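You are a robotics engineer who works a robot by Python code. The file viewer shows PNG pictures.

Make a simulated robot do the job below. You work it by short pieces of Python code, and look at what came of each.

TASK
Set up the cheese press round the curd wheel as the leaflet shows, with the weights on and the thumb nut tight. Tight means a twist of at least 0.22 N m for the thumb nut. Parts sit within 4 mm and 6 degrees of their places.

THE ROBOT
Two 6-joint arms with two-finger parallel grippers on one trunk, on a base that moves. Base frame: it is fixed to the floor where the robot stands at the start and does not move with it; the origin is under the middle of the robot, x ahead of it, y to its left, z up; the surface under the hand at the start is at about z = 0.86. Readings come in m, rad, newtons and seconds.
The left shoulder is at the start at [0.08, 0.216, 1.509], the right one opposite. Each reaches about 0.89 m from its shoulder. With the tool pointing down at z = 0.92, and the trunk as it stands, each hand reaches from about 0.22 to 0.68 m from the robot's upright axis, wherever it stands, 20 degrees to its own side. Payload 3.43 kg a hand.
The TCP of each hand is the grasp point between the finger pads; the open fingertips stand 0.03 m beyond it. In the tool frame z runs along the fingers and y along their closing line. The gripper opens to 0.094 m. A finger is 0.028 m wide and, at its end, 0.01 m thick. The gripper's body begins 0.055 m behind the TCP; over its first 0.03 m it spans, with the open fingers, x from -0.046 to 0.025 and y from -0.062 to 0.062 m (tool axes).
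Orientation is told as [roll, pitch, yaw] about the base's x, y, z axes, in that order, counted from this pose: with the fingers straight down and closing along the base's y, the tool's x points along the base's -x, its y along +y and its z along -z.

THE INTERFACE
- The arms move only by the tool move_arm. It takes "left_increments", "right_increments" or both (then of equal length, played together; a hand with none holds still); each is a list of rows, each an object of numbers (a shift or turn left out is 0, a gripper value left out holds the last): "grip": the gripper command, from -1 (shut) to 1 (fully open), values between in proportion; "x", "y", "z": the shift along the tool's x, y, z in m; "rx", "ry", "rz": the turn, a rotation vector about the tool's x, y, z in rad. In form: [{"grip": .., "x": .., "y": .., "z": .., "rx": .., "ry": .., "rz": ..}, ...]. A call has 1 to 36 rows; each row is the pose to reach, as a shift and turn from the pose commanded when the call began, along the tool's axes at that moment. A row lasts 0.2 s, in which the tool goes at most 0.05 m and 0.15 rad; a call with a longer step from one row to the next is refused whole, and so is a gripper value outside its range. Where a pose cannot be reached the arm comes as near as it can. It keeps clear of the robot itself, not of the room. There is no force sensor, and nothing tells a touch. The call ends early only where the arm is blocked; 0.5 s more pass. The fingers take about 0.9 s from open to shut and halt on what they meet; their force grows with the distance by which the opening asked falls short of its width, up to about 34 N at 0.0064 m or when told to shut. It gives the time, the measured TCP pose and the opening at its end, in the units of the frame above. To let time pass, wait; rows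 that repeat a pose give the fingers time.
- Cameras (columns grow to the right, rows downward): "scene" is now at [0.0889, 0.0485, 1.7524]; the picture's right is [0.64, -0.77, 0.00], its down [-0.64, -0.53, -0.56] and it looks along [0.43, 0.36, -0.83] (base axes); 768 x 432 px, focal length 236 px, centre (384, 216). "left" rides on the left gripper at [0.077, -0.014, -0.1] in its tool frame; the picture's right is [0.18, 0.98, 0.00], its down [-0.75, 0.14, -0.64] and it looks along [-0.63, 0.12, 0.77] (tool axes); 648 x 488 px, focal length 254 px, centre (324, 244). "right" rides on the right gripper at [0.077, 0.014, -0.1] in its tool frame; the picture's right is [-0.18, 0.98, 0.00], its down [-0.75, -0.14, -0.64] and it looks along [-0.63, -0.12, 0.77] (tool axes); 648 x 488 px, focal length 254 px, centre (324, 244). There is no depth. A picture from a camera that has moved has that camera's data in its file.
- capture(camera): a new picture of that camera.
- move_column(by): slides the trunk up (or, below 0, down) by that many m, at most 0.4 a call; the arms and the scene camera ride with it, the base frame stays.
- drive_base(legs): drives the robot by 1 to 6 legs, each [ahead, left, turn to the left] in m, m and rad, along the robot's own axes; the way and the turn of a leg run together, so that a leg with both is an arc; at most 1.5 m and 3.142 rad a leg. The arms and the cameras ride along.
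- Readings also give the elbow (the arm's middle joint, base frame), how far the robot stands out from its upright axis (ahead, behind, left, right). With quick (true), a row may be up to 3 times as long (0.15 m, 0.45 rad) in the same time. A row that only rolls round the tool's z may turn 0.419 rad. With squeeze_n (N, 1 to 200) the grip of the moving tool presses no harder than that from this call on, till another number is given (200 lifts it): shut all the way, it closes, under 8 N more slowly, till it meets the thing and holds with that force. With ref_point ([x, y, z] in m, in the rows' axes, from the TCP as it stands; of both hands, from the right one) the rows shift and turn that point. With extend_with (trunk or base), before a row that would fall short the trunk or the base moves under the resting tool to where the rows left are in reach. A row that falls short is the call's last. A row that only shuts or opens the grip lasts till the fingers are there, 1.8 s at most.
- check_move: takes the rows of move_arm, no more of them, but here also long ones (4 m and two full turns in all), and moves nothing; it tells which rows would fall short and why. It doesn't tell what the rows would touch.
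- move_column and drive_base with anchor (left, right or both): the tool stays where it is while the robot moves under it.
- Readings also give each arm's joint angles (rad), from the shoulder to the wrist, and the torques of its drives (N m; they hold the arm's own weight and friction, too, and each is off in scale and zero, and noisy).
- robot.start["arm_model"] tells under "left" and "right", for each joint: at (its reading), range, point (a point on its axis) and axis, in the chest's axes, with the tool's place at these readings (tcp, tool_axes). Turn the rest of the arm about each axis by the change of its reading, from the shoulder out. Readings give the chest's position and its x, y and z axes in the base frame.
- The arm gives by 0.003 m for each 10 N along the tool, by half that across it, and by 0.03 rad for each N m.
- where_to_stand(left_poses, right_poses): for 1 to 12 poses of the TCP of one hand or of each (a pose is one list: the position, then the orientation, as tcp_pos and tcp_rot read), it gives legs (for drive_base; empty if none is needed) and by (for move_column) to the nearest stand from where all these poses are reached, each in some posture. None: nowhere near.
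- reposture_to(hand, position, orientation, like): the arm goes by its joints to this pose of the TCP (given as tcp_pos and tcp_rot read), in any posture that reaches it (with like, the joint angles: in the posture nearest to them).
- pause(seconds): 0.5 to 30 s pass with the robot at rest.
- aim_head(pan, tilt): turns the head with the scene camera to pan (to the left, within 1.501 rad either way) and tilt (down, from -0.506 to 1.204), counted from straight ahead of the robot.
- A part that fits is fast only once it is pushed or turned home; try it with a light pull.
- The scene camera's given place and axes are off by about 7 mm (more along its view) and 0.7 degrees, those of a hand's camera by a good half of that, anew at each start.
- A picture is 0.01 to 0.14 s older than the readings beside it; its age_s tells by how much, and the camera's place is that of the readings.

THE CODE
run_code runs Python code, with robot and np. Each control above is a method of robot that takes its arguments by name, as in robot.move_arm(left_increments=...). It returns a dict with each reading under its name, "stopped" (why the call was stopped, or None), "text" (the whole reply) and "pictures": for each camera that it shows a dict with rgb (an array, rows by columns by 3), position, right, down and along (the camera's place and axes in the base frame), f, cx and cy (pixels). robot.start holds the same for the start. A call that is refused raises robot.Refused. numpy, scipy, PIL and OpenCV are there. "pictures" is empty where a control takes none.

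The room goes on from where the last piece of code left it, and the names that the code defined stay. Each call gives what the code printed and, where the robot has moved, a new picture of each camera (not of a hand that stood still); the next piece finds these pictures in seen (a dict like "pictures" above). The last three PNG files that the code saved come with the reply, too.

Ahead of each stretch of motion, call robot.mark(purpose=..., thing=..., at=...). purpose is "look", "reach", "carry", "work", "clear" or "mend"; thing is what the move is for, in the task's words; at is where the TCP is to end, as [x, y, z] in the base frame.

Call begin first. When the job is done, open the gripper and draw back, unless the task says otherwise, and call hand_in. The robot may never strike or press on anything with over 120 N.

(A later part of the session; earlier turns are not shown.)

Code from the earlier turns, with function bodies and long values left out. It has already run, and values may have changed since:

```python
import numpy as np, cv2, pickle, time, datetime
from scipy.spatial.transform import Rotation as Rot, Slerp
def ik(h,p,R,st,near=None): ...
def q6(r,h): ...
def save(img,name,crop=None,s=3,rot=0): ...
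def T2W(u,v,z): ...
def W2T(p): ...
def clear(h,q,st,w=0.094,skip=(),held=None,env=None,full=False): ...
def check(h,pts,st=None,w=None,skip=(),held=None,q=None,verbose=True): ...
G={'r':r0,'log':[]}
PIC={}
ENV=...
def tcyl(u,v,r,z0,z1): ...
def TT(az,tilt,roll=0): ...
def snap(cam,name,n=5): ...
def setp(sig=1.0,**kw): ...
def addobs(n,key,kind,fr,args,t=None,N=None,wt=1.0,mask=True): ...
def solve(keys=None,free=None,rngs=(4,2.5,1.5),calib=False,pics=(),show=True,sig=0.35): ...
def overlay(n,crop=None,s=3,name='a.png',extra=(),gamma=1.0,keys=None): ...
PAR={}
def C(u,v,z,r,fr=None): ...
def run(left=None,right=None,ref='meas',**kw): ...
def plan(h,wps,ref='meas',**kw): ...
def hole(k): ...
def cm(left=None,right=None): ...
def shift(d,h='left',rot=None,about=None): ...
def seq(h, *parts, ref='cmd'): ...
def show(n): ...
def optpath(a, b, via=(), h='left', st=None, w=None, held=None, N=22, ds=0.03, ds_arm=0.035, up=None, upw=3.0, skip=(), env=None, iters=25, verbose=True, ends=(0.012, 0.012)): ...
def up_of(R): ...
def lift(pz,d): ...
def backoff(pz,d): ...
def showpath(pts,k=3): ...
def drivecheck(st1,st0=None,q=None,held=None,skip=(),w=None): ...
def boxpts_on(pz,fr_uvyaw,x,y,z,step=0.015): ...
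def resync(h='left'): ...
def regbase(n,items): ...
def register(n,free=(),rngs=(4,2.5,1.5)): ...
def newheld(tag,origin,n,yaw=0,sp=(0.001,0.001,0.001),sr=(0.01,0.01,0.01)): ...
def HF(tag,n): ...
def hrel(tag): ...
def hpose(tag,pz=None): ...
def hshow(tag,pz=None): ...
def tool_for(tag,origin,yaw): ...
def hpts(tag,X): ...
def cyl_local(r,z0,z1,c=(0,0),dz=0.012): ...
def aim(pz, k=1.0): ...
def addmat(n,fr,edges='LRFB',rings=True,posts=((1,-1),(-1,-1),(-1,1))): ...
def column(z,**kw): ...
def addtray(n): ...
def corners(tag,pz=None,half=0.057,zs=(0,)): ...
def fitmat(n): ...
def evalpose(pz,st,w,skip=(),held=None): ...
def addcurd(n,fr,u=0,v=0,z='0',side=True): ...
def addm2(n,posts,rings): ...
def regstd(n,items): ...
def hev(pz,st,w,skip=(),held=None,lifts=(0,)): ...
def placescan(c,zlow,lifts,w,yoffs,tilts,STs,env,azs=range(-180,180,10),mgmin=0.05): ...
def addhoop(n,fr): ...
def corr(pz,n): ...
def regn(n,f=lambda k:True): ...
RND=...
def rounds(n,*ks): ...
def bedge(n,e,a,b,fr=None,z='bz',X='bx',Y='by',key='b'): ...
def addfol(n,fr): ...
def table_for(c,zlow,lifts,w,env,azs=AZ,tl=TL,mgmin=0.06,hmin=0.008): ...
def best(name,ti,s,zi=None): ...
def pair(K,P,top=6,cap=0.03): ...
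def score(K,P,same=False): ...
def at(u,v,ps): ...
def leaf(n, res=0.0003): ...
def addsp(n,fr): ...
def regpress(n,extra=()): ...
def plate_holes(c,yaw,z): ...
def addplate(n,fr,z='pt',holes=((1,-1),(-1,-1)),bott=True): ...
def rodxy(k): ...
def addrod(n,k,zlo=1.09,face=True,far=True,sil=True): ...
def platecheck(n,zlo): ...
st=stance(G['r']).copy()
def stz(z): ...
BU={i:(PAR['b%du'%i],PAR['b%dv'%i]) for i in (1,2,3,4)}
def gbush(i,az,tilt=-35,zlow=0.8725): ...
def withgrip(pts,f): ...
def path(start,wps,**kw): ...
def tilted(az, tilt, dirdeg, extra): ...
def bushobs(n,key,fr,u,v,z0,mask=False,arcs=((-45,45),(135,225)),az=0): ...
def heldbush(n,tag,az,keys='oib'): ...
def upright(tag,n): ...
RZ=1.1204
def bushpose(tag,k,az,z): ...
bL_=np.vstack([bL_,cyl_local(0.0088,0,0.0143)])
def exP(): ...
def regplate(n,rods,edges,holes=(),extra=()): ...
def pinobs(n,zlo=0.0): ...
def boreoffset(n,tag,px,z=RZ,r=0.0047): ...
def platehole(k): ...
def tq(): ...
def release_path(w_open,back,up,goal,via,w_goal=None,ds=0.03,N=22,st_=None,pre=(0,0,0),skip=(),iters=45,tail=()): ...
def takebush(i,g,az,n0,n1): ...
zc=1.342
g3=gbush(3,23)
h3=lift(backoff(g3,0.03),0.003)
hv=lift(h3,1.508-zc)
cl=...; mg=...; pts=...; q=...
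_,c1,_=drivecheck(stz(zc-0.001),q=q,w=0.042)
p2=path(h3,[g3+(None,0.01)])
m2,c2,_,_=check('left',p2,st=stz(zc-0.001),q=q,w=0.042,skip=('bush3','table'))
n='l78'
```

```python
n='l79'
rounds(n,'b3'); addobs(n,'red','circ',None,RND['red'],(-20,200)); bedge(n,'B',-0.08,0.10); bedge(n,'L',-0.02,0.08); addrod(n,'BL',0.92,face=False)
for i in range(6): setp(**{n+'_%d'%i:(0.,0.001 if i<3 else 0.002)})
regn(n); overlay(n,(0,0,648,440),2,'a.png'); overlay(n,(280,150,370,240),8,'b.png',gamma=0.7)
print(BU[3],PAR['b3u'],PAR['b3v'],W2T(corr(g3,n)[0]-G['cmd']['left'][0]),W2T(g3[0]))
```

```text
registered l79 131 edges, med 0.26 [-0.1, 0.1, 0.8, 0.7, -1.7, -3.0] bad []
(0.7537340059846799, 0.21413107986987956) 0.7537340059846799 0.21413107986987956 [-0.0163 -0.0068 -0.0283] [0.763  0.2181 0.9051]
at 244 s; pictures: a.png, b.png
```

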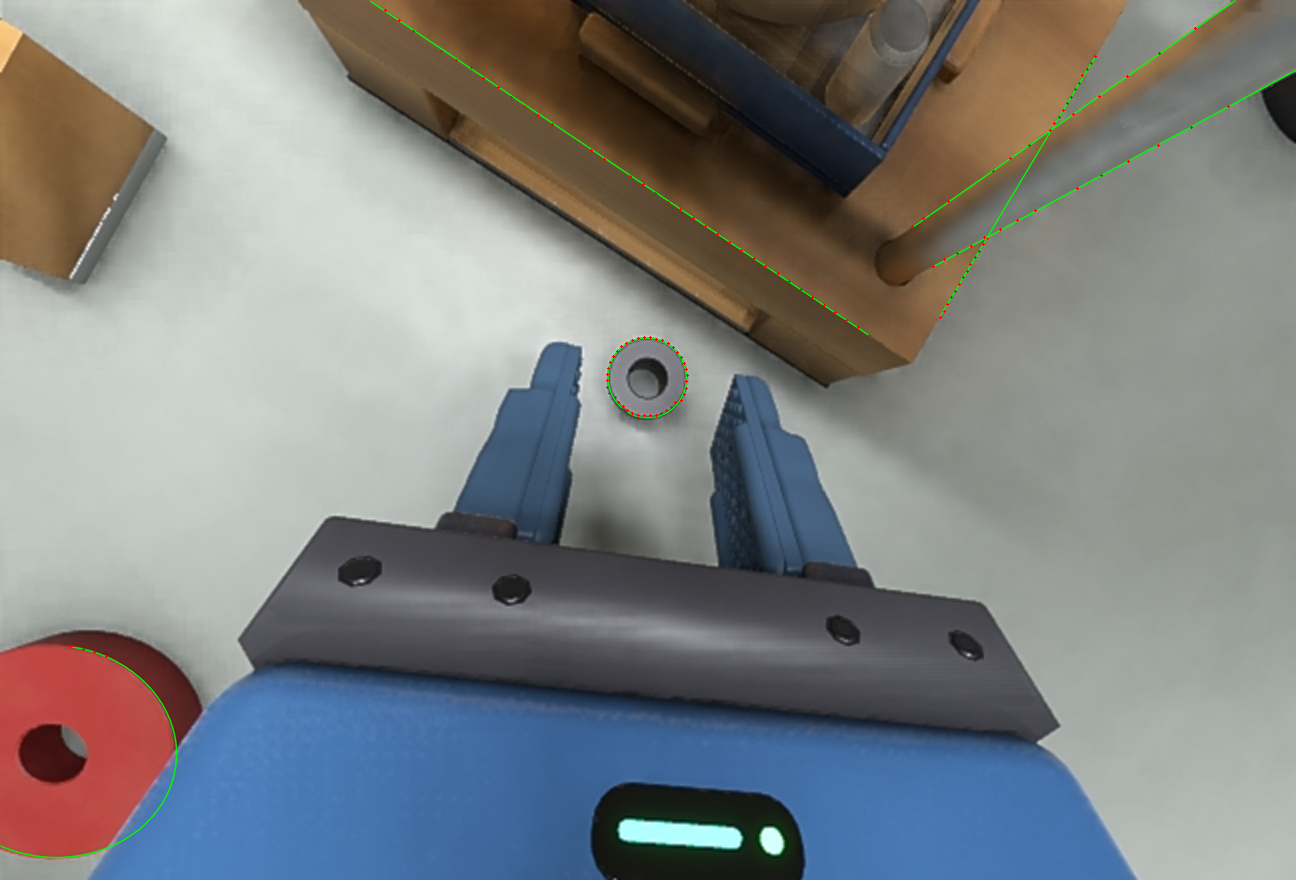

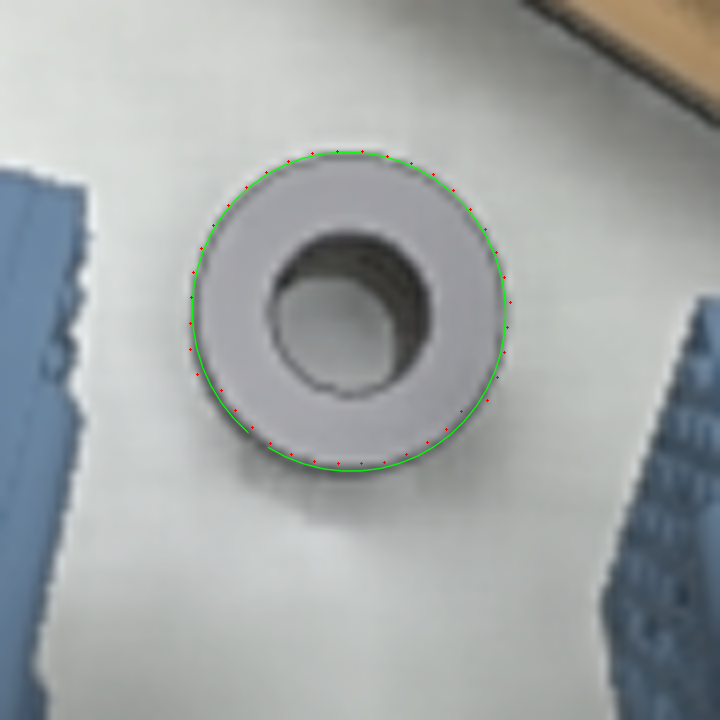

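```python
def takebush(i,g,az,n0,n1):
    tag='U%d'%i; t=corr(g,n0)
    r=run(left=seq('left',('m',[t+(None,0.009)],{}),('g',-1.0)))
    snap('left',n1)
    for j in range(6): setp(**{n1+'_%d'%j:(PAR[n0+'_%d'%j]*0.5,0.0005 if j<3 else 0.001)})
    newheld(tag,BU[i]+(PAR['tz'],),n1,np.radians(az),sp=(0.001,0.001,0.0008),sr=(0.01,0.01,0))
    heldbush(n1,tag,0); solve(lambda k:k[0]==n1 and k[1][:2]=='u_',free=[tag+k for k in 'xyzab'],rngs=(2.5,1.2,0.8)); hshow(tag,n1); upright(tag,n1); hshow(tag,n1)
    ENV.pop('bush%d'%i,None); overlay(n1,(280,165,370,255),8,'a.png',gamma=0.7)
takebush(3,g3,23,'l79','l80')
for azB in (25,30,40,50,60):
    b=bushpose('U3','BR',azB,1.061); bT=bushpose('U3','BR',azB,RZ+0.018)
    for pz in (b,bT):
        q,m=ik('left',*pz,st); print(azB,round(m,2),q,clear('left',q,st,0.046,skip=(('fing','plate'),('fing','rodBR')),full=True)[:3])
```

```text
left T [0.7628 0.2187 0.9049] vs aim mm [-0.1  0.8  0.6] vs cmd [-0.1  0.8  0.6] rot mrad [ 3.1 -1.9  1.5] w 0.0252 chest z 1.3431 t 245.8
edges 74 median |res| px 0.21 bad: []
U3a=-0.0088(5.1)  U3b=-0.0148(5.4)  U3x=-0.0179(0.3)  U3y=0.0001(0.1)  U3z=0.0429(0.4)
U3 origin [0.7536 0.2151 0.8599] axis lean (u,v) mrad [-17.    2.3] yaw 0.4015
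U3 origin [0.7534 0.2151 0.8598] axis lean (u,v) mrad [-4.7  0.2] yaw 0.4014
25 0.05 [ 0.7253  1.0005  0.47    0.5703 -1.6978  1.2154] [(0.0454, 'body', 'rodBR'), (0.0571, 'fing', 'spacer'), (0.0599, 'body', 'plate')]
25 0.07 [ 0.7253  0.9612  0.7929  0.61   -1.9338  1.3776] [(0.0692, 'fing', 'stud'), (0.0698, 'fing', 'pin'), (0.1072, 'body', 'stud')]
30 0.15 [ 0.7312  0.9145  0.6428  0.5914 -1.7257  1.3322] [(0.0453, 'body', 'rodBR'), (0.0563, 'fing', 'spacer'), (0.0567, 'body', 'plate')]
30 0.08 [ 0.7312  0.9118  0.891   0.6283 -1.9272  1.4772] [(0.0694, 'fing', 'pin'), (0.0701, 'fing', 'stud'), (0.103, 'body', 'stud')]
40 0.29 [ 0.7387  0.7977  0.8688  0.6152 -1.7207  1.5337] [(0.0452, 'body', 'rodBR'), (0.0486, 'body', 'stud'), (0.0528, 'body', 'pin')]
40 0.11 [ 0.7387  0.8255  1.0593  0.6465 -1.8972  1.6661] [(0.068, 'fing', 'pin'), (0.0707, 'fing', 'stud'), (0.0938, 'body', 'stud')]
50 0.32 [ 0.7402  0.7064  1.0385  0.6165 -1.6854  1.7205] [(0.0426, 'body', 'stud'), (0.0444, 'body', 'pin'), (0.0451, 'body', 'rodBR')]
50 0.15 [ 0.7402  0.7502  1.2032  0.6413 -1.8541  1.8455] [(0.0675, 'fing', 'stud'), (0.0677, 'fing', 'pin'), (0.0835, 'body', 'stud')]
60 0.37 [ 0.7349  0.6286  1.1783  0.596  -1.6357  1.9012] [(0.0345, 'body', 'pin'), (0.0359, 'body', 'stud'), (0.045, 'body', 'rodBR')]
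60 0.2 [ 0.7349  0.6831  1.3286  0.6136 -1.8044  2.0188] [(0.0648, 'fing', 'stud'), (0.0689, 'fing', 'pin'), (0.0716, 'body', 'stud')]
at 246 s; pictures: scene, left, a.png
```

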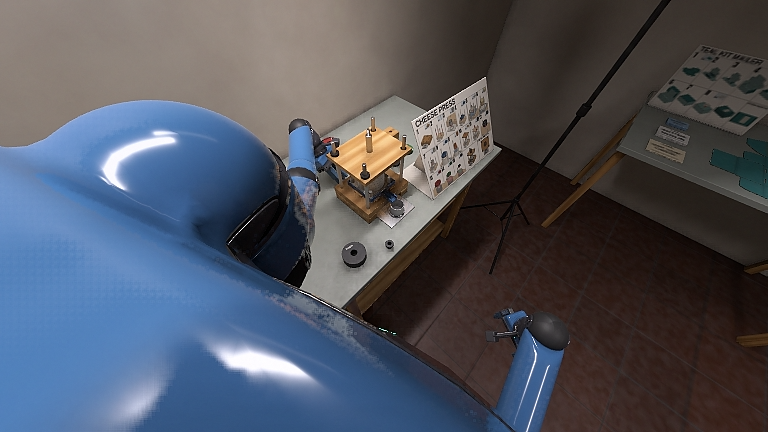

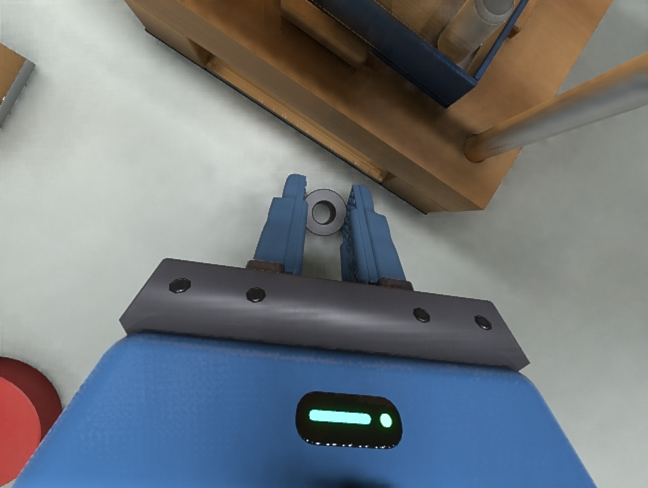

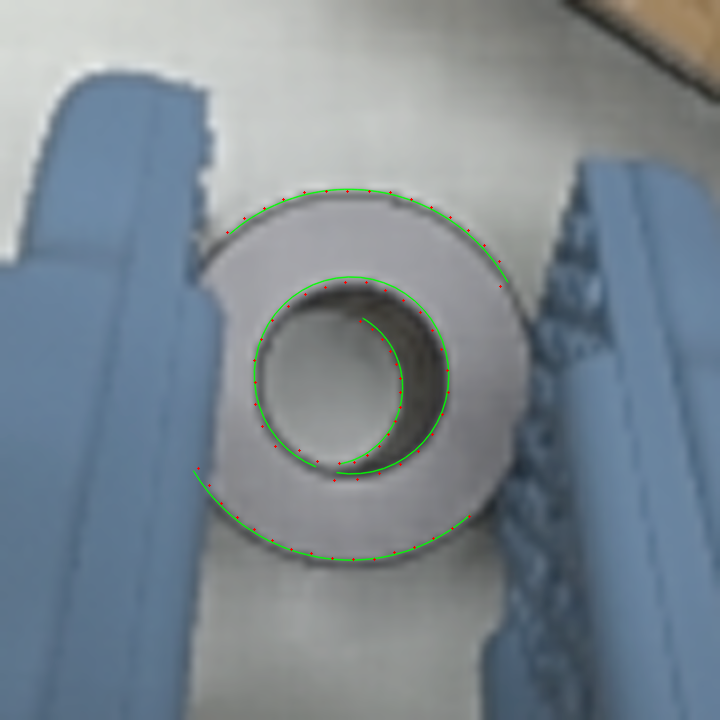

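```python
azB=45; b=bushpose('U3','BR',azB,1.061); bT=bushpose('U3','BR',azB,RZ+0.006); held=hpts('U3',bL_)
_,c1,_=drivecheck(st,held=held,w=0.0255,skip=('table','base','cleats'))
a_=lift(G['cmd']['left'],1.508-G['cz'])
wp=optpath(a_,lift(bT,0.012),via=[(T2W(0.775,0.17,1.17),TT(38,-33))],held=held,w=0.0265,up=up_of(b[1]),upw=0.5,ds=0.03,st=st)
pts=path(a_,wp+[bT+(None,0.01)],blend=0.015)
mg,cl,dq,q=check('left',pts,st=st,held=held,w=0.0265,q=ik('left',*a_,st)[0]); showpath(pts,2)
assert c1>0.014 and mg>0.06 and cl>0.004
robot.mark(purpose='carry',thing='bushing',at=[float(x) for x in b[0]])
column(1.508); resync()
pts=plan('left',wp+[bT+(None,0.01)],blend=0.015)
mg,cl,dq,q=check('left',pts,held=held,w=0.0265); cm(pts)
assert mg>0.06 and cl>0.004 and dq<0.5 and G['r']['left_gripper_width']>0.024
run(left=pts)
snap('left','l81'); save(PIC['l81'],'a.png',None,2)
```

```text
leg [0.002 0.001 0.   ] left (0.0171, 'fing', 'plate', np.float64(1.0)) right (0.318, 'cam', 'table') base 0.022
optpath it 6 cost 0.86 len 0.23
left rows 9 joint margin (0.08, 4, array([ 0.8321,  0.8247,  1.0295,  0.6582, -1.9276,  1.5464])) max dq (0.16, 2) 
  clear [(0.0047, 'held', 'rodBR', 8), (0.0187, 'fing', 'rodBR', 8), (0.0265, 'fing', 'plate', 0), (0.0406, 'held', 'plate', 0), (0.046, 'fing', 'bushBL', 0)]
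    [0.775 0.214 1.077] lean  34 toward -154, cam side -156
    [0.77  0.184 1.126] lean  35 toward -147, cam side -149
    [0.739 0.135 1.176] lean  36 toward -140, cam side -142
    [0.705 0.098 1.193] lean  36 toward -136, cam side -135
    [0.702 0.095 1.172] lean  35 toward -135, cam side -135
    [0.702 0.095 1.172] lean  35 toward -135, cam side -135
stance [  0.1285   0.6459 -85.4195   1.5088] left T [0.7633 0.2191 1.0705] vs cmd [0.5 1.1 0.2] t 248.3
left rows 9 joint margin (0.089, 5, array([ 0.7952,  0.8245,  1.0811,  0.6953, -1.9184,  1.6658])) max dq (0.16, 2) 
  clear [(0.0047, 'held', 'rodBR', 8), (0.0187, 'fing', 'rodBR', 8), (0.0266, 'fing', 'plate', 0), (0.0407, 'held', 'plate', 0), (0.046, 'fing', 'bushBL', 0)]
every row is in reach
left T [0.7032 0.0944 1.1714] vs aim mm [ 0.8 -0.5 -0.5] vs cmd [ 0.8 -0.5 -0.5] rot mrad [ 2.3  1.4 -4.1] w 0.0252 chest z 1.5089 t 250.5
at 250 s; pictures: scene, right, left, a.png
```

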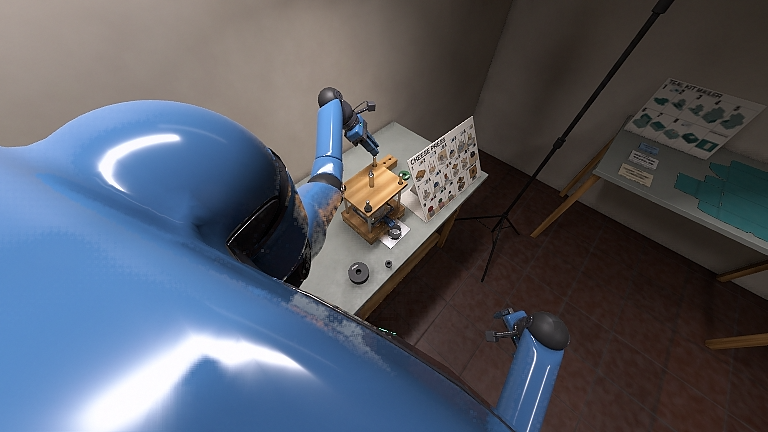

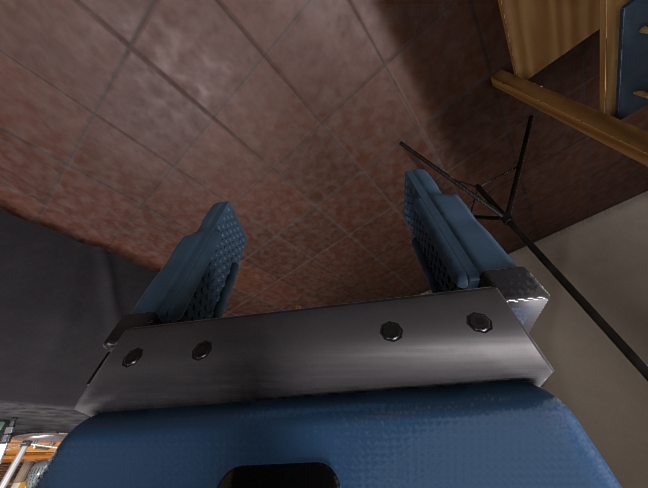

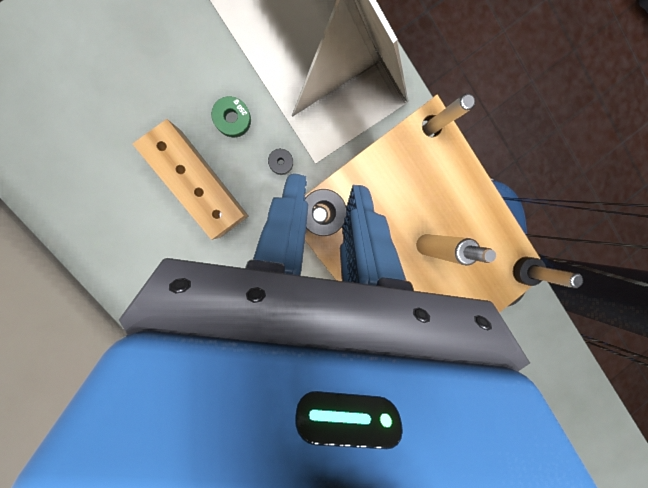

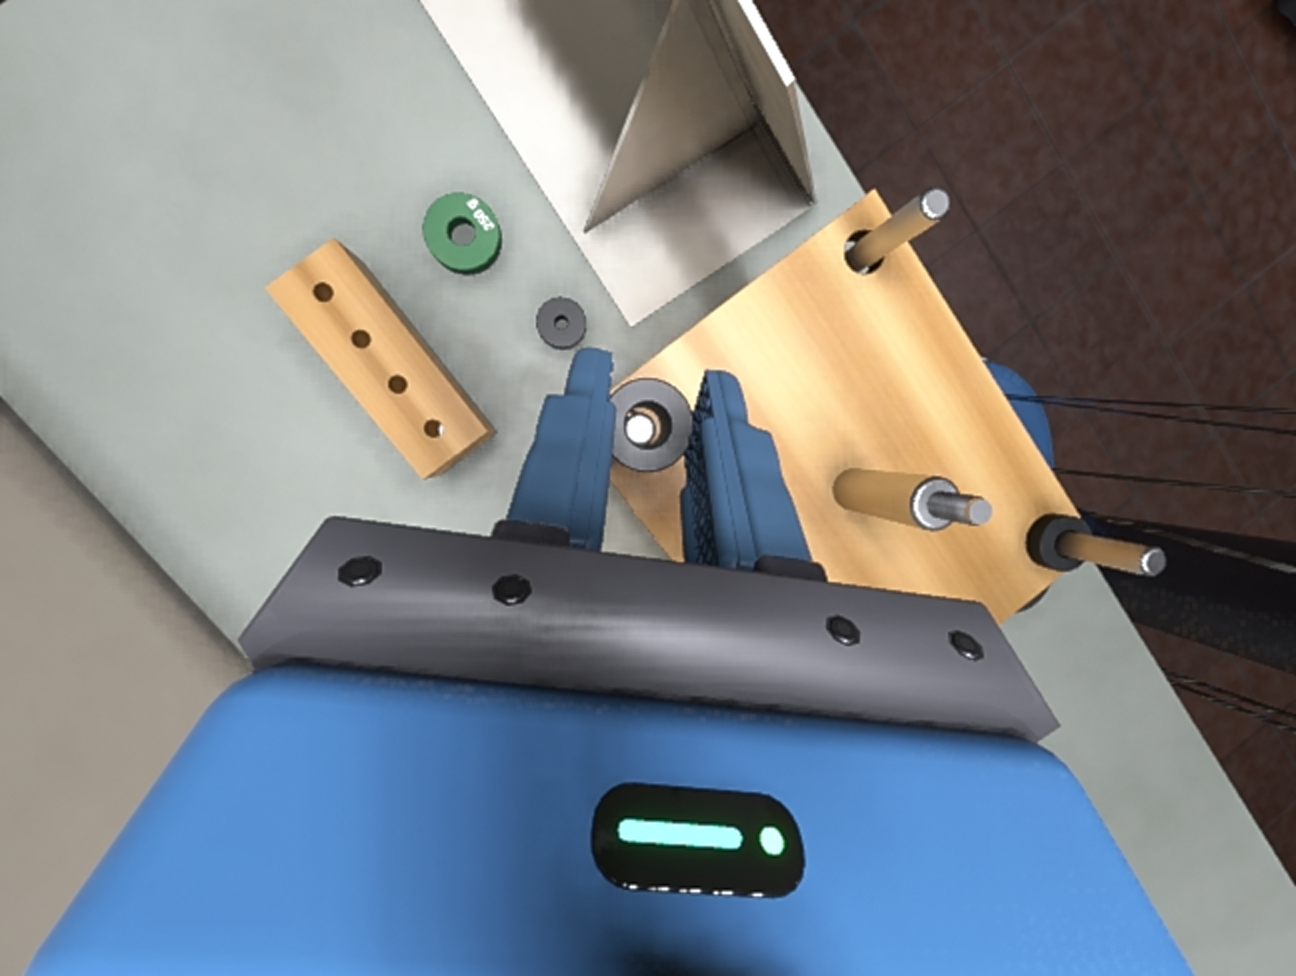

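```python
n='l81'
regplate(n,['FR','FL'],[('R',-0.07,0.06),('F',-0.09,0.06)],holes=['FR'],extra=['gr','nut']); pinobs(n); regn(n)
heldbush(n,'U3',0); upright('U3',n); hshow('U3',n)
d,o=boreoffset(n,'U3',(320,214.3)); print(hole('BR'),platehole('BR'))
overlay(n,(280,165,370,255),8,'a.png',gamma=0.8); overlay(n,(190,60,600,320),3,'b.png')
```

```text
registered l81 288 edges, med 0.21 [-1.1, -0.4, 0.5, 1.6, -0.9, -1.9] bad []
U3 origin [0.6946 0.0877 1.1264] axis lean (u,v) mrad [-0.4 -3.7] yaw 0.7800
target at 0.6950 0.0882 r 0.0046; held origin [0.6946 0.0877 1.1264] to go mm [0.3478 0.489 ] (click only [0.1216 0.3628] )
[0.6949 0.0879] [0.6953 0.0882]
at 250 s; pictures: a.png, b.png
```

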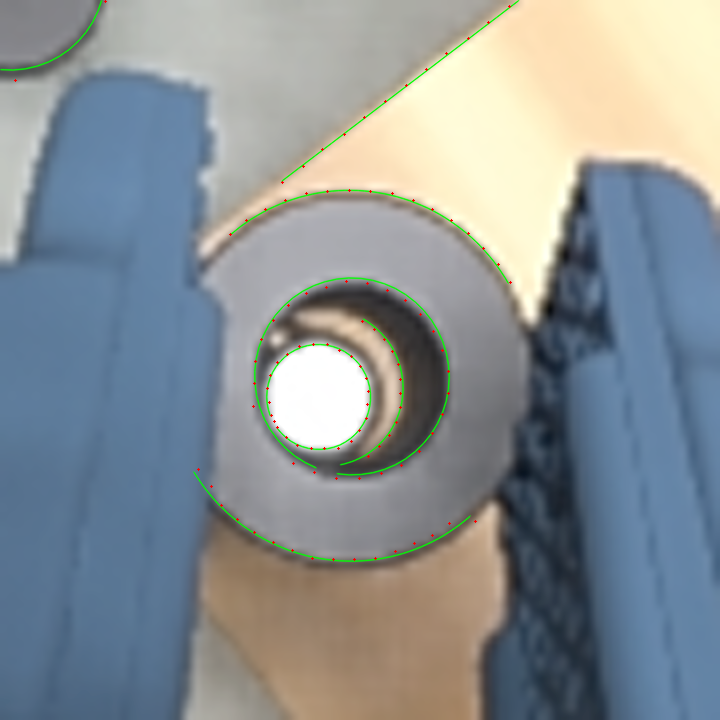

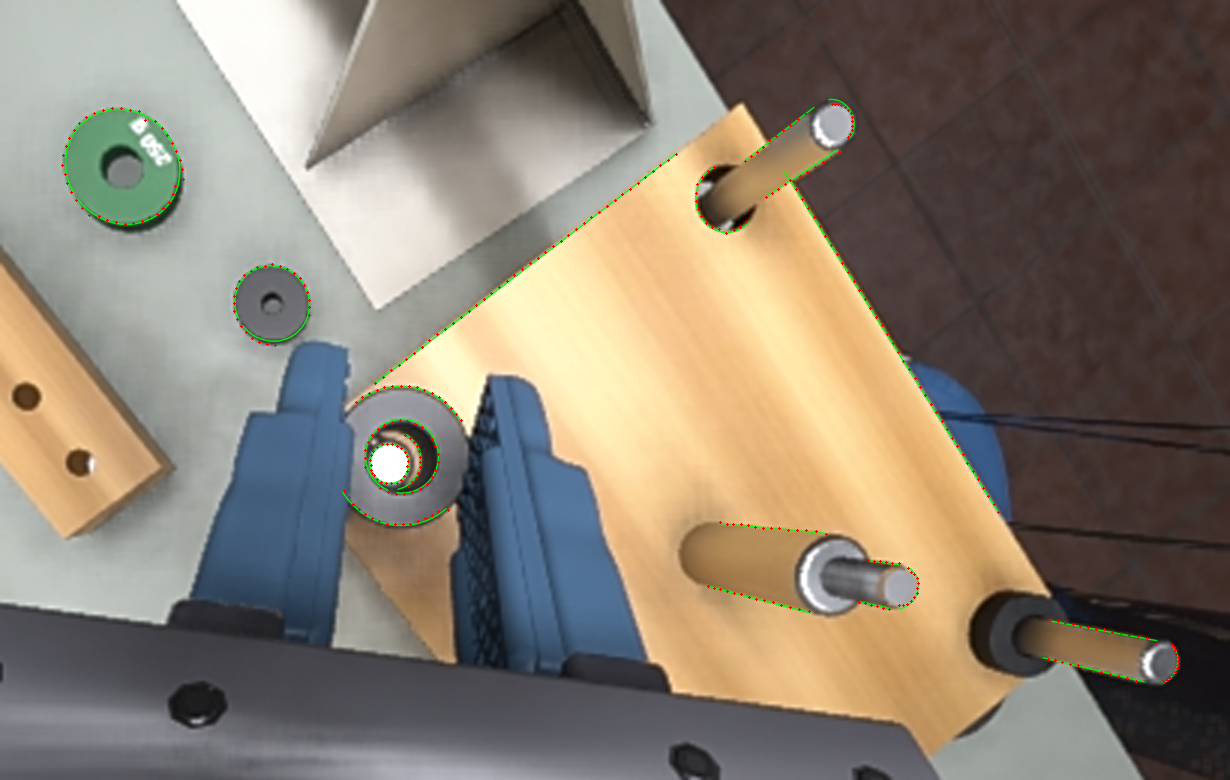

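```python
dd=np.array([0.0003,0.0003])
pts=plan('left',[shift([dd[0],dd[1],-0.003])+(None,0.004),shift([dd[0],dd[1],-0.014])+(None,0.004),shift([dd[0],dd[1],1.076-o[2]])+(None,0.012)],blend=0.002)
check('left',pts,skip=(('fing','rodBR'),)); cm(pts)
run(left=pts); tq()
n='l82'; snap('left',n)
regplate(n,['FR'],[('R',-0.07,0.06),('F',-0.09,0.06)],holes=['FR'],extra=['gr','nut']); pinobs(n); regn(n)
heldbush(n,'U3',0,keys='o'); hshow('U3',n); print(platehole('BR'))
overlay(n,(280,165,370,255),8,'a.png',gamma=0.8); overlay(n,(190,0,648,340),3,'b.png')
```

```text
left rows 7 joint margin (0.171, 0, array([ 0.7417,  0.781 ,  1.0879,  0.6379, -1.8363,  1.7234])) max dq (0.03, 4) 
  clear [(0.0167, 'fing', 'plate', 6), (0.0509, 'body', 'stud', 6), (0.057, 'body', 'pin', 6), (0.0577, 'body', 'rodBR', 6), (0.0683, 'body', 'plate', 6)]
every row is in reach
left T [0.7022 0.0944 1.1203] vs aim mm [-0.6 -0.8 -1.1] vs cmd [-0.6 -0.8 -1.1] rot mrad [ 2.3  1.4 -5.1] w 0.0252 chest z 1.5089 t 252.2
torques [-0.62, 18.5, 0.24, 6.19, 0.44, -0.09, 0.08] before [-1.03, 19.26, 0.0, 6.31, 0.39, 0.03, -0.05]
registered l82 298 edges, med 0.19 [0.3, 0.7, 0.7, 3.3, 0.5, -0.6] bad ['RFRs1']
U3 origin [0.6951 0.0883 1.0756] axis lean (u,v) mrad [ 1.  -4.7] yaw 0.7793
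[0.6953 0.0882]
at 252 s; pictures: scene, left, a.png, b.png
```

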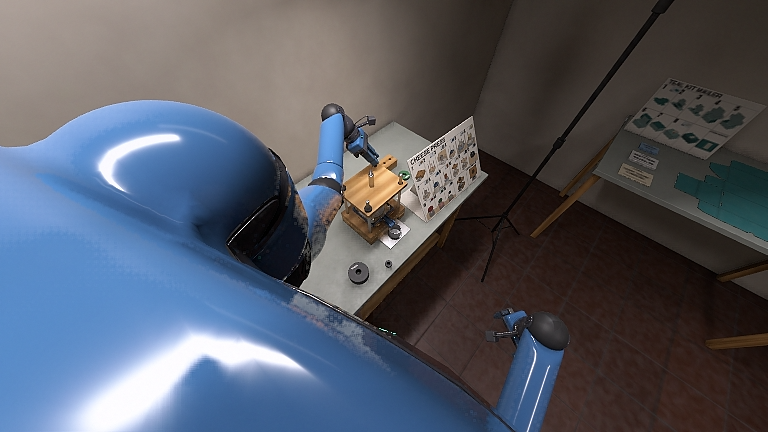

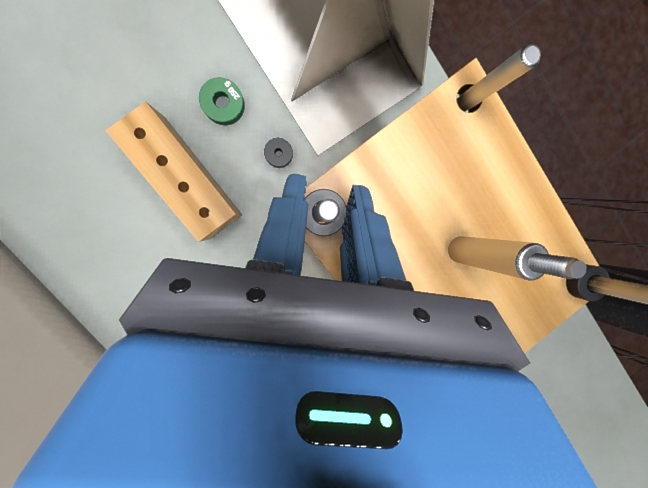

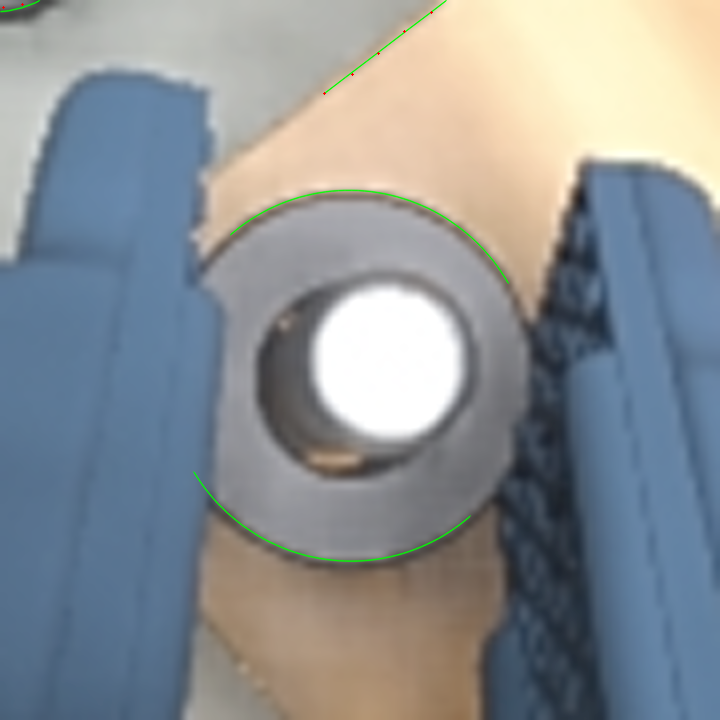

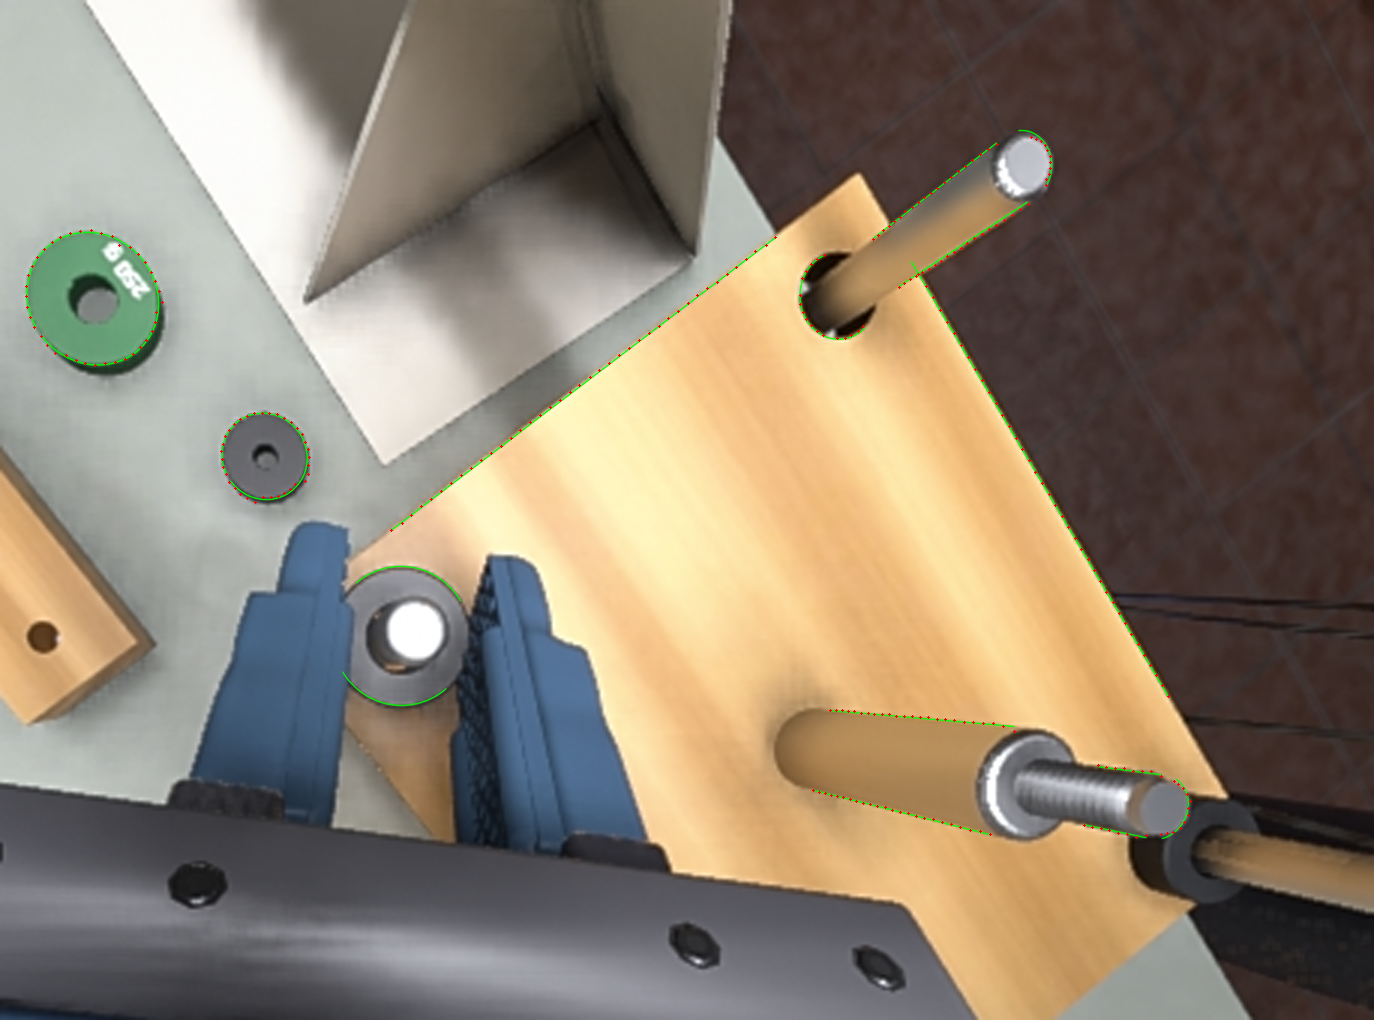

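```python
pts=plan('left',[shift([0.0002,0,1.0617-1.0756])+(None,0.004)],blend=0.002)
run(left=pts); tq()
n='l83'; snap('left',n)
regplate(n,['FR'],[('R',-0.07,0.06),('F',-0.09,0.06)],holes=['FR'],extra=['gr','nut']); pinobs(n); regn(n)
hshow('U3',n); heldbush(n,'U3',0,keys='o')
overlay(n,(190,0,648,340),3,'b.png')
ENV['bushBR']=tcyl(*hole('BR'),0.0135,1.07,1.0835)
print('b4')
for az in range(-200,180,20):
    g=gbush(4,az); q,m=ik('left',*g,st)
    if q is not None and m>0: print(az,round(m,2),q.round(2),clear('left',q,st,0.046,skip=('bush4','table'),full=True)[:2])
print('FR')
for az in range(-220,140,15):
    pz=bushpose('U3','FR',az,1.061); q,m=ik('left',*pz,st); q2,m2=ik('left',*lift(pz,0.075),st)
    if q is not None and m>0 and m2>0: print(az,round(m,2),round(m2,2),q.round(2),clear('left',q,st,0.046,skip=(('fing','plate'),('fing','rodFR')),full=True)[:2])
```

```text
left T [0.7021 0.0959 1.108 ] vs aim mm [-0.8  0.7  0.5] vs cmd [-0.8  0.7  0.5] rot mrad [ 2.6 -1.2 -4. ] w 0.0252 chest z 1.5089 t 253.3
torques [-0.68, 18.56, 0.07, 6.86, 0.47, 0.0, 0.0] before [-0.62, 18.5, 0.24, 6.19, 0.44, -0.09, 0.08]
registered l83 321 edges, med 0.18 [0.5, -0.8, -0.9, 1.8, 3.2, -2.9] bad ['RFRs1']
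U3 origin [0.6948 0.0883 1.0616] axis lean (u,v) mrad [ 1.7 -4.6] yaw 0.7795
b4
-180 0.08 [-0.28 -0.14  1.61 -0.6  -1.6  -1.34] [(0.0372, 'fing', 'stand'), (0.041, 'fing', 'black')]
-160 0.19 [-0.24 -0.03  1.49 -0.54 -1.76 -1.09] [(0.0393, 'fing', 'stand'), (0.0442, 'fing', 'black')]
-140 0.13 [-0.16  0.07  1.37 -0.44 -1.88 -0.83] [(0.0383, 'fing', 'stand'), (0.0531, 'fing', 'black')]
-120 0.06 [-0.07  0.16  1.27 -0.32 -1.95 -0.57] [(0.0367, 'fing', 'stand'), (0.0456, 'body', 'cup')]
-100 0.01 [ 0.03  0.21  1.2  -0.18 -2.   -0.31] [(0.0251, 'body', 'cup'), (0.0444, 'fing', 'stand')]
-60 0.0 [ 0.24  0.22  1.18  0.13 -2.    0.23] [(0.0092, 'wrist', 'plate'), (0.0142, 'fore', 'plate')]
-40 0.04 [ 0.34  0.18  1.25  0.28 -1.97  0.49] [(-0.0252, 'wrist', 'plate'), (-0.0202, 'fore', 'plate')]
-20 0.1 [ 0.43  0.1   1.34  0.41 -1.9   0.75] [(-0.044, 'wrist', 'plate'), (-0.0404, 'wrist', 'bushFL')]
0 0.21 [ 0.51  0.01  1.45  0.51 -1.8   1.01] [(-0.0297, 'wrist', 'plate'), (-0.0247, 'fore', 'plate')]
20 0.11 [ 0.57 -0.11  1.57  0.58 -1.65  1.27] [(0.0107, 'wrist', 'plate'), (0.0187, 'body', 'base')]
FR
-220 0.41 0.29 [ 0.18  0.26  1.78 -0.34 -1.51 -2.59] [(0.0222, 'fing', 'leaflet'), (0.0447, 'body', 'rodFR')]
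-205 0.41 0.22 [ 0.12  0.32  1.69 -0.48 -1.6  -2.32] [(0.0203, 'fing', 'leaflet'), (0.0447, 'body', 'rodFR')]
-190 0.3 0.13 [ 0.09  0.39  1.57 -0.58 -1.7  -2.06] [(0.0227, 'fing', 'leaflet'), (0.0448, 'body', 'rodFR')]
-175 0.2 0.04 [ 0.08  0.49  1.42 -0.63 -1.81 -1.82] [(0.0231, 'fing', 'leaflet'), (0.0448, 'body', 'rodFR')]
35 0.17 0.01 [ 0.55  0.52  1.36  0.64 -1.84  1.74] [(0.0044, 'body', 'stud'), (0.0088, 'body', 'pin')]
50 0.27 0.1 [ 0.55  0.43  1.51  0.6  -1.74  1.99] [(0.0079, 'body', 'stud'), (0.0114, 'body', 'pin')]
65 0.37 0.19 [ 0.52  0.35  1.64  0.52 -1.64  2.24] [(0.0062, 'body', 'stud'), (0.0098, 'body', 'pin')]
80 0.46 0.27 [ 0.47  0.28  1.75  0.39 -1.54  2.5 ] [(-0.0046, 'body', 'stud'), (0.0018, 'body', 'pin')]
95 0.21 0.16 [ 0.41  0.23  1.81  0.23 -1.47  2.79] [(0.0019, 'body', 'pin'), (0.0068, 'body', 'stud')]
125 0.12 0.08 [ 0.25  0.22  1.83 -0.16 -1.45 -2.88] [(0.0287, 'fing', 'leaflet'), (0.0373, 'body', 'stud')]
at 253 s; pictures: scene, left, b.png
```

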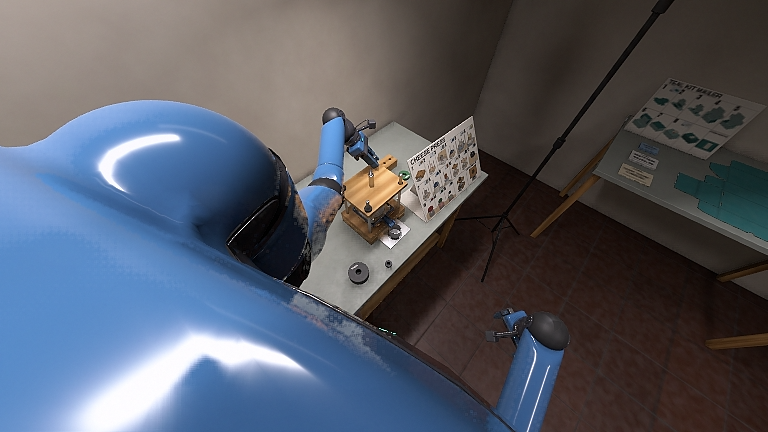

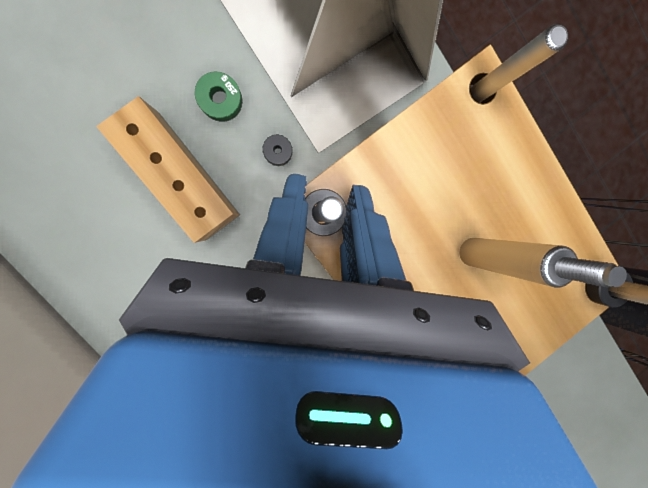

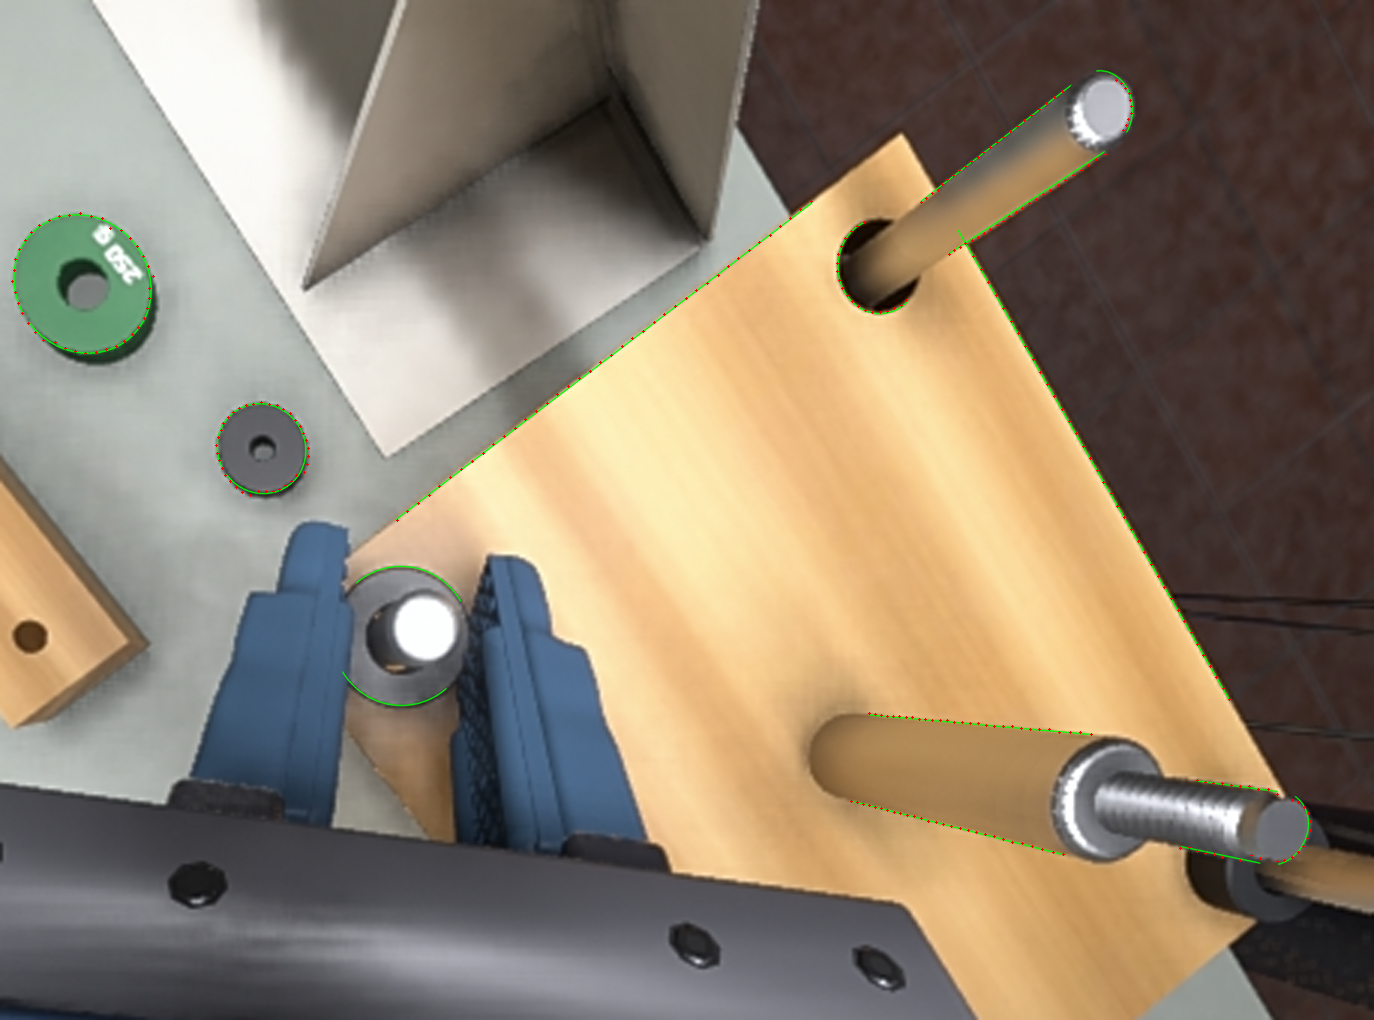

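```python
az4=-152; g4=gbush(4,az4); h4=lift(backoff(g4,0.02),0.012)
print(ik('left',*h4,st))
pts,mg,cl,q=release_path(0.046,0.04,0.018,h4,[(T2W(0.68,0.15,1.225),TT(10,-20)),(T2W(0.53,0.17,1.215),TT(-60,-12)),(T2W(0.42,0.22,1.10),TT(-120,-20))],w_goal=0.046,skip=(('fing','bushBR'),('fing','plate')),N=26)
```

```text
(array([-0.2337,  0.02  ,  1.5281, -0.507 , -1.9018, -1.0092]), np.float64(0.1053562633653522))
optpath it 21 cost 6.93 len 0.54
near start
left rows 5 joint margin (0.141, 4, array([ 0.7854,  0.7048,  1.2376,  0.5849, -1.8665,  1.6146])) max dq (0.14, 4) 
  clear [(0.0153, 'fing', 'rodBR', 0), (0.0459, 'body', 'stud', 0), (0.0463, 'body', 'rodBR', 0), (0.0495, 'body', 'pin', 0), (0.0544, 'body', 'plate', 0)]
rest
left rows 32 joint margin (0.078, 5, array([ 0.7952,  0.3673,  1.9189,  0.512 , -1.9293,  1.1765])) max dq (0.16, 1) 
  clear [(0.0245, 'fing', 'bush4', 31), (0.0283, 'fing', 'stud', 5), (0.029, 'fing', 'rodFL', 12), (0.0297, 'fing', 'plate', 15), (0.0297, 'fing', 'rodBR', 0)]
    [0.703 0.095 1.108] lean  35 toward -135, cam side -135
    [0.719 0.115 1.159] lean  34 toward -134, cam side -136
    [0.706 0.163 1.174] lean  28 toward -114, cam side -153
    [0.661 0.201 1.191] lean  32 toward  -99, cam side -171
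    [0.59  0.207 1.192] lean  36 toward -102, cam side  169
    [0.531 0.207 1.169] lean  32 toward -106, cam side  150
    [0.491 0.212 1.137] lean  25 toward -103, cam side  130
    [0.465 0.222 1.098] lean  18 toward  -94, cam side  108
    [0.447 0.234 1.056] lean  12 toward  -69, cam side   87
    [0.432 0.248 1.014] lean  11 toward  -18, cam side   69
    [0.418 0.262 0.976] lean  19 toward   14, cam side   52
    [0.405 0.277 0.943] lean  31 toward   26, cam side   35
    [0.4   0.281 0.933] lean  35 toward   28, cam side   28
left hand would fall short: row 32, 33, 34, 35, 36 (row 32: joint 5 at its end (1 is at the shoulder); short by 0.009 m and 5.149 rad; another posture of the arm reaches the last pose; with extend_with the robot looks for a place from which the rows are in reach)
at 253 s; pictures: scene
```

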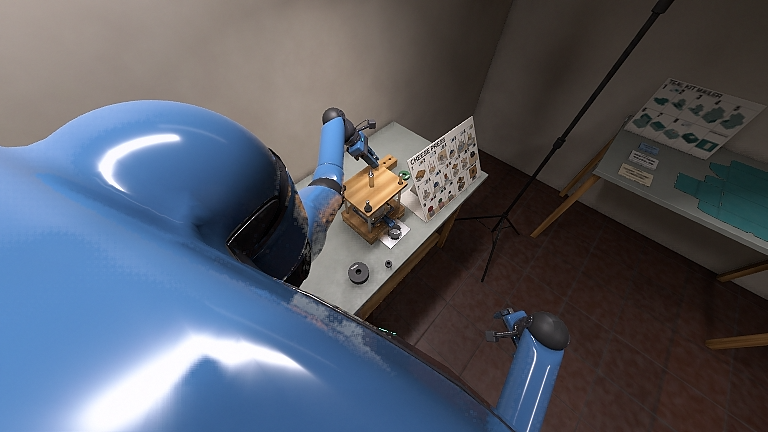

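```python
def to_rows(p0,Rc,pts):
    rows=[]; prev=np.zeros(3)
    for p,R,g in pts:
        d=Rc.T@(p-p0); rv=Rot.from_matrix(Rc.T@R).as_rotvec(); a=np.linalg.norm(rv)
        if a>1e-6: rv=min((rv*(1+k*2*np.pi/a) for k in (-1,0,1)),key=lambda x:np.linalg.norm(x-prev))
        prev=rv
        row=dict(x=float(d[0]),y=float(d[1]),z=float(d[2]),rx=float(rv[0]),ry=float(rv[1]),rz=float(rv[2]))
        if g is not None: row['grip']=float(g)
        rows.append(row)
    return rows
rows=to_rows(*G['cmd']['left'],pts); RV=np.array([[r['rx'],r['ry'],r['rz']] for r in rows]); print(len(rows),np.linalg.norm(np.diff(RV,axis=0),axis=1).round(3))
cm(pts)
```

```text
36 [0.    0.    0.029 0.101 0.128 0.129 0.129 0.129 0.129 0.129 0.13  0.13  0.13  0.131 0.131 0.132 0.132 0.133 0.133 0.134 0.135 0.136 0.137 0.139 0.141 0.144 0.148 0.153
 0.158 0.164 0.171 0.179 0.178 0.128 0.065]
every row is in reach
at 253 s; pictures: scene
```

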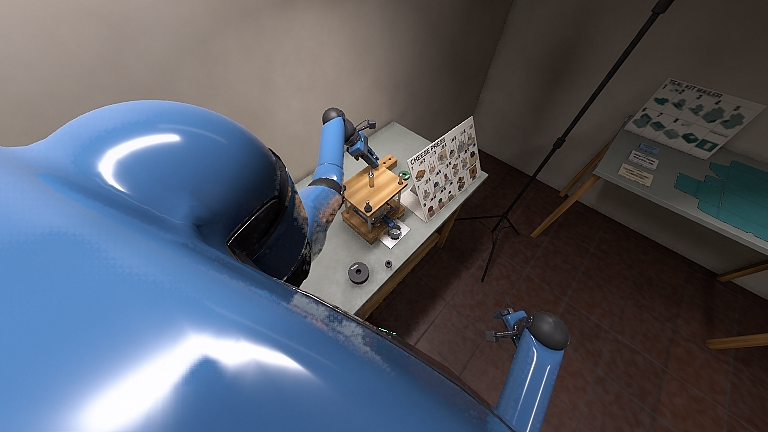

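```python
robot.mark(purpose='reach',thing='bushing',at=[float(x) for x in g4[0]])
try:
    run(left=pts)
    snap('left','l84'); save(PIC['l84'],'a.png',None,2)
except robot.Refused as e: print('refused',e)
```

```text
left T [0.3993 0.2814 0.9348] vs aim mm [-1.1  0.   1.3] vs cmd [-1.1  0.   1.3] rot mrad [ 1.3  2.8 -0.4] w 0.0464 chest z 1.5089 t 261.4
at 261 s; pictures: scene, left, a.png
```

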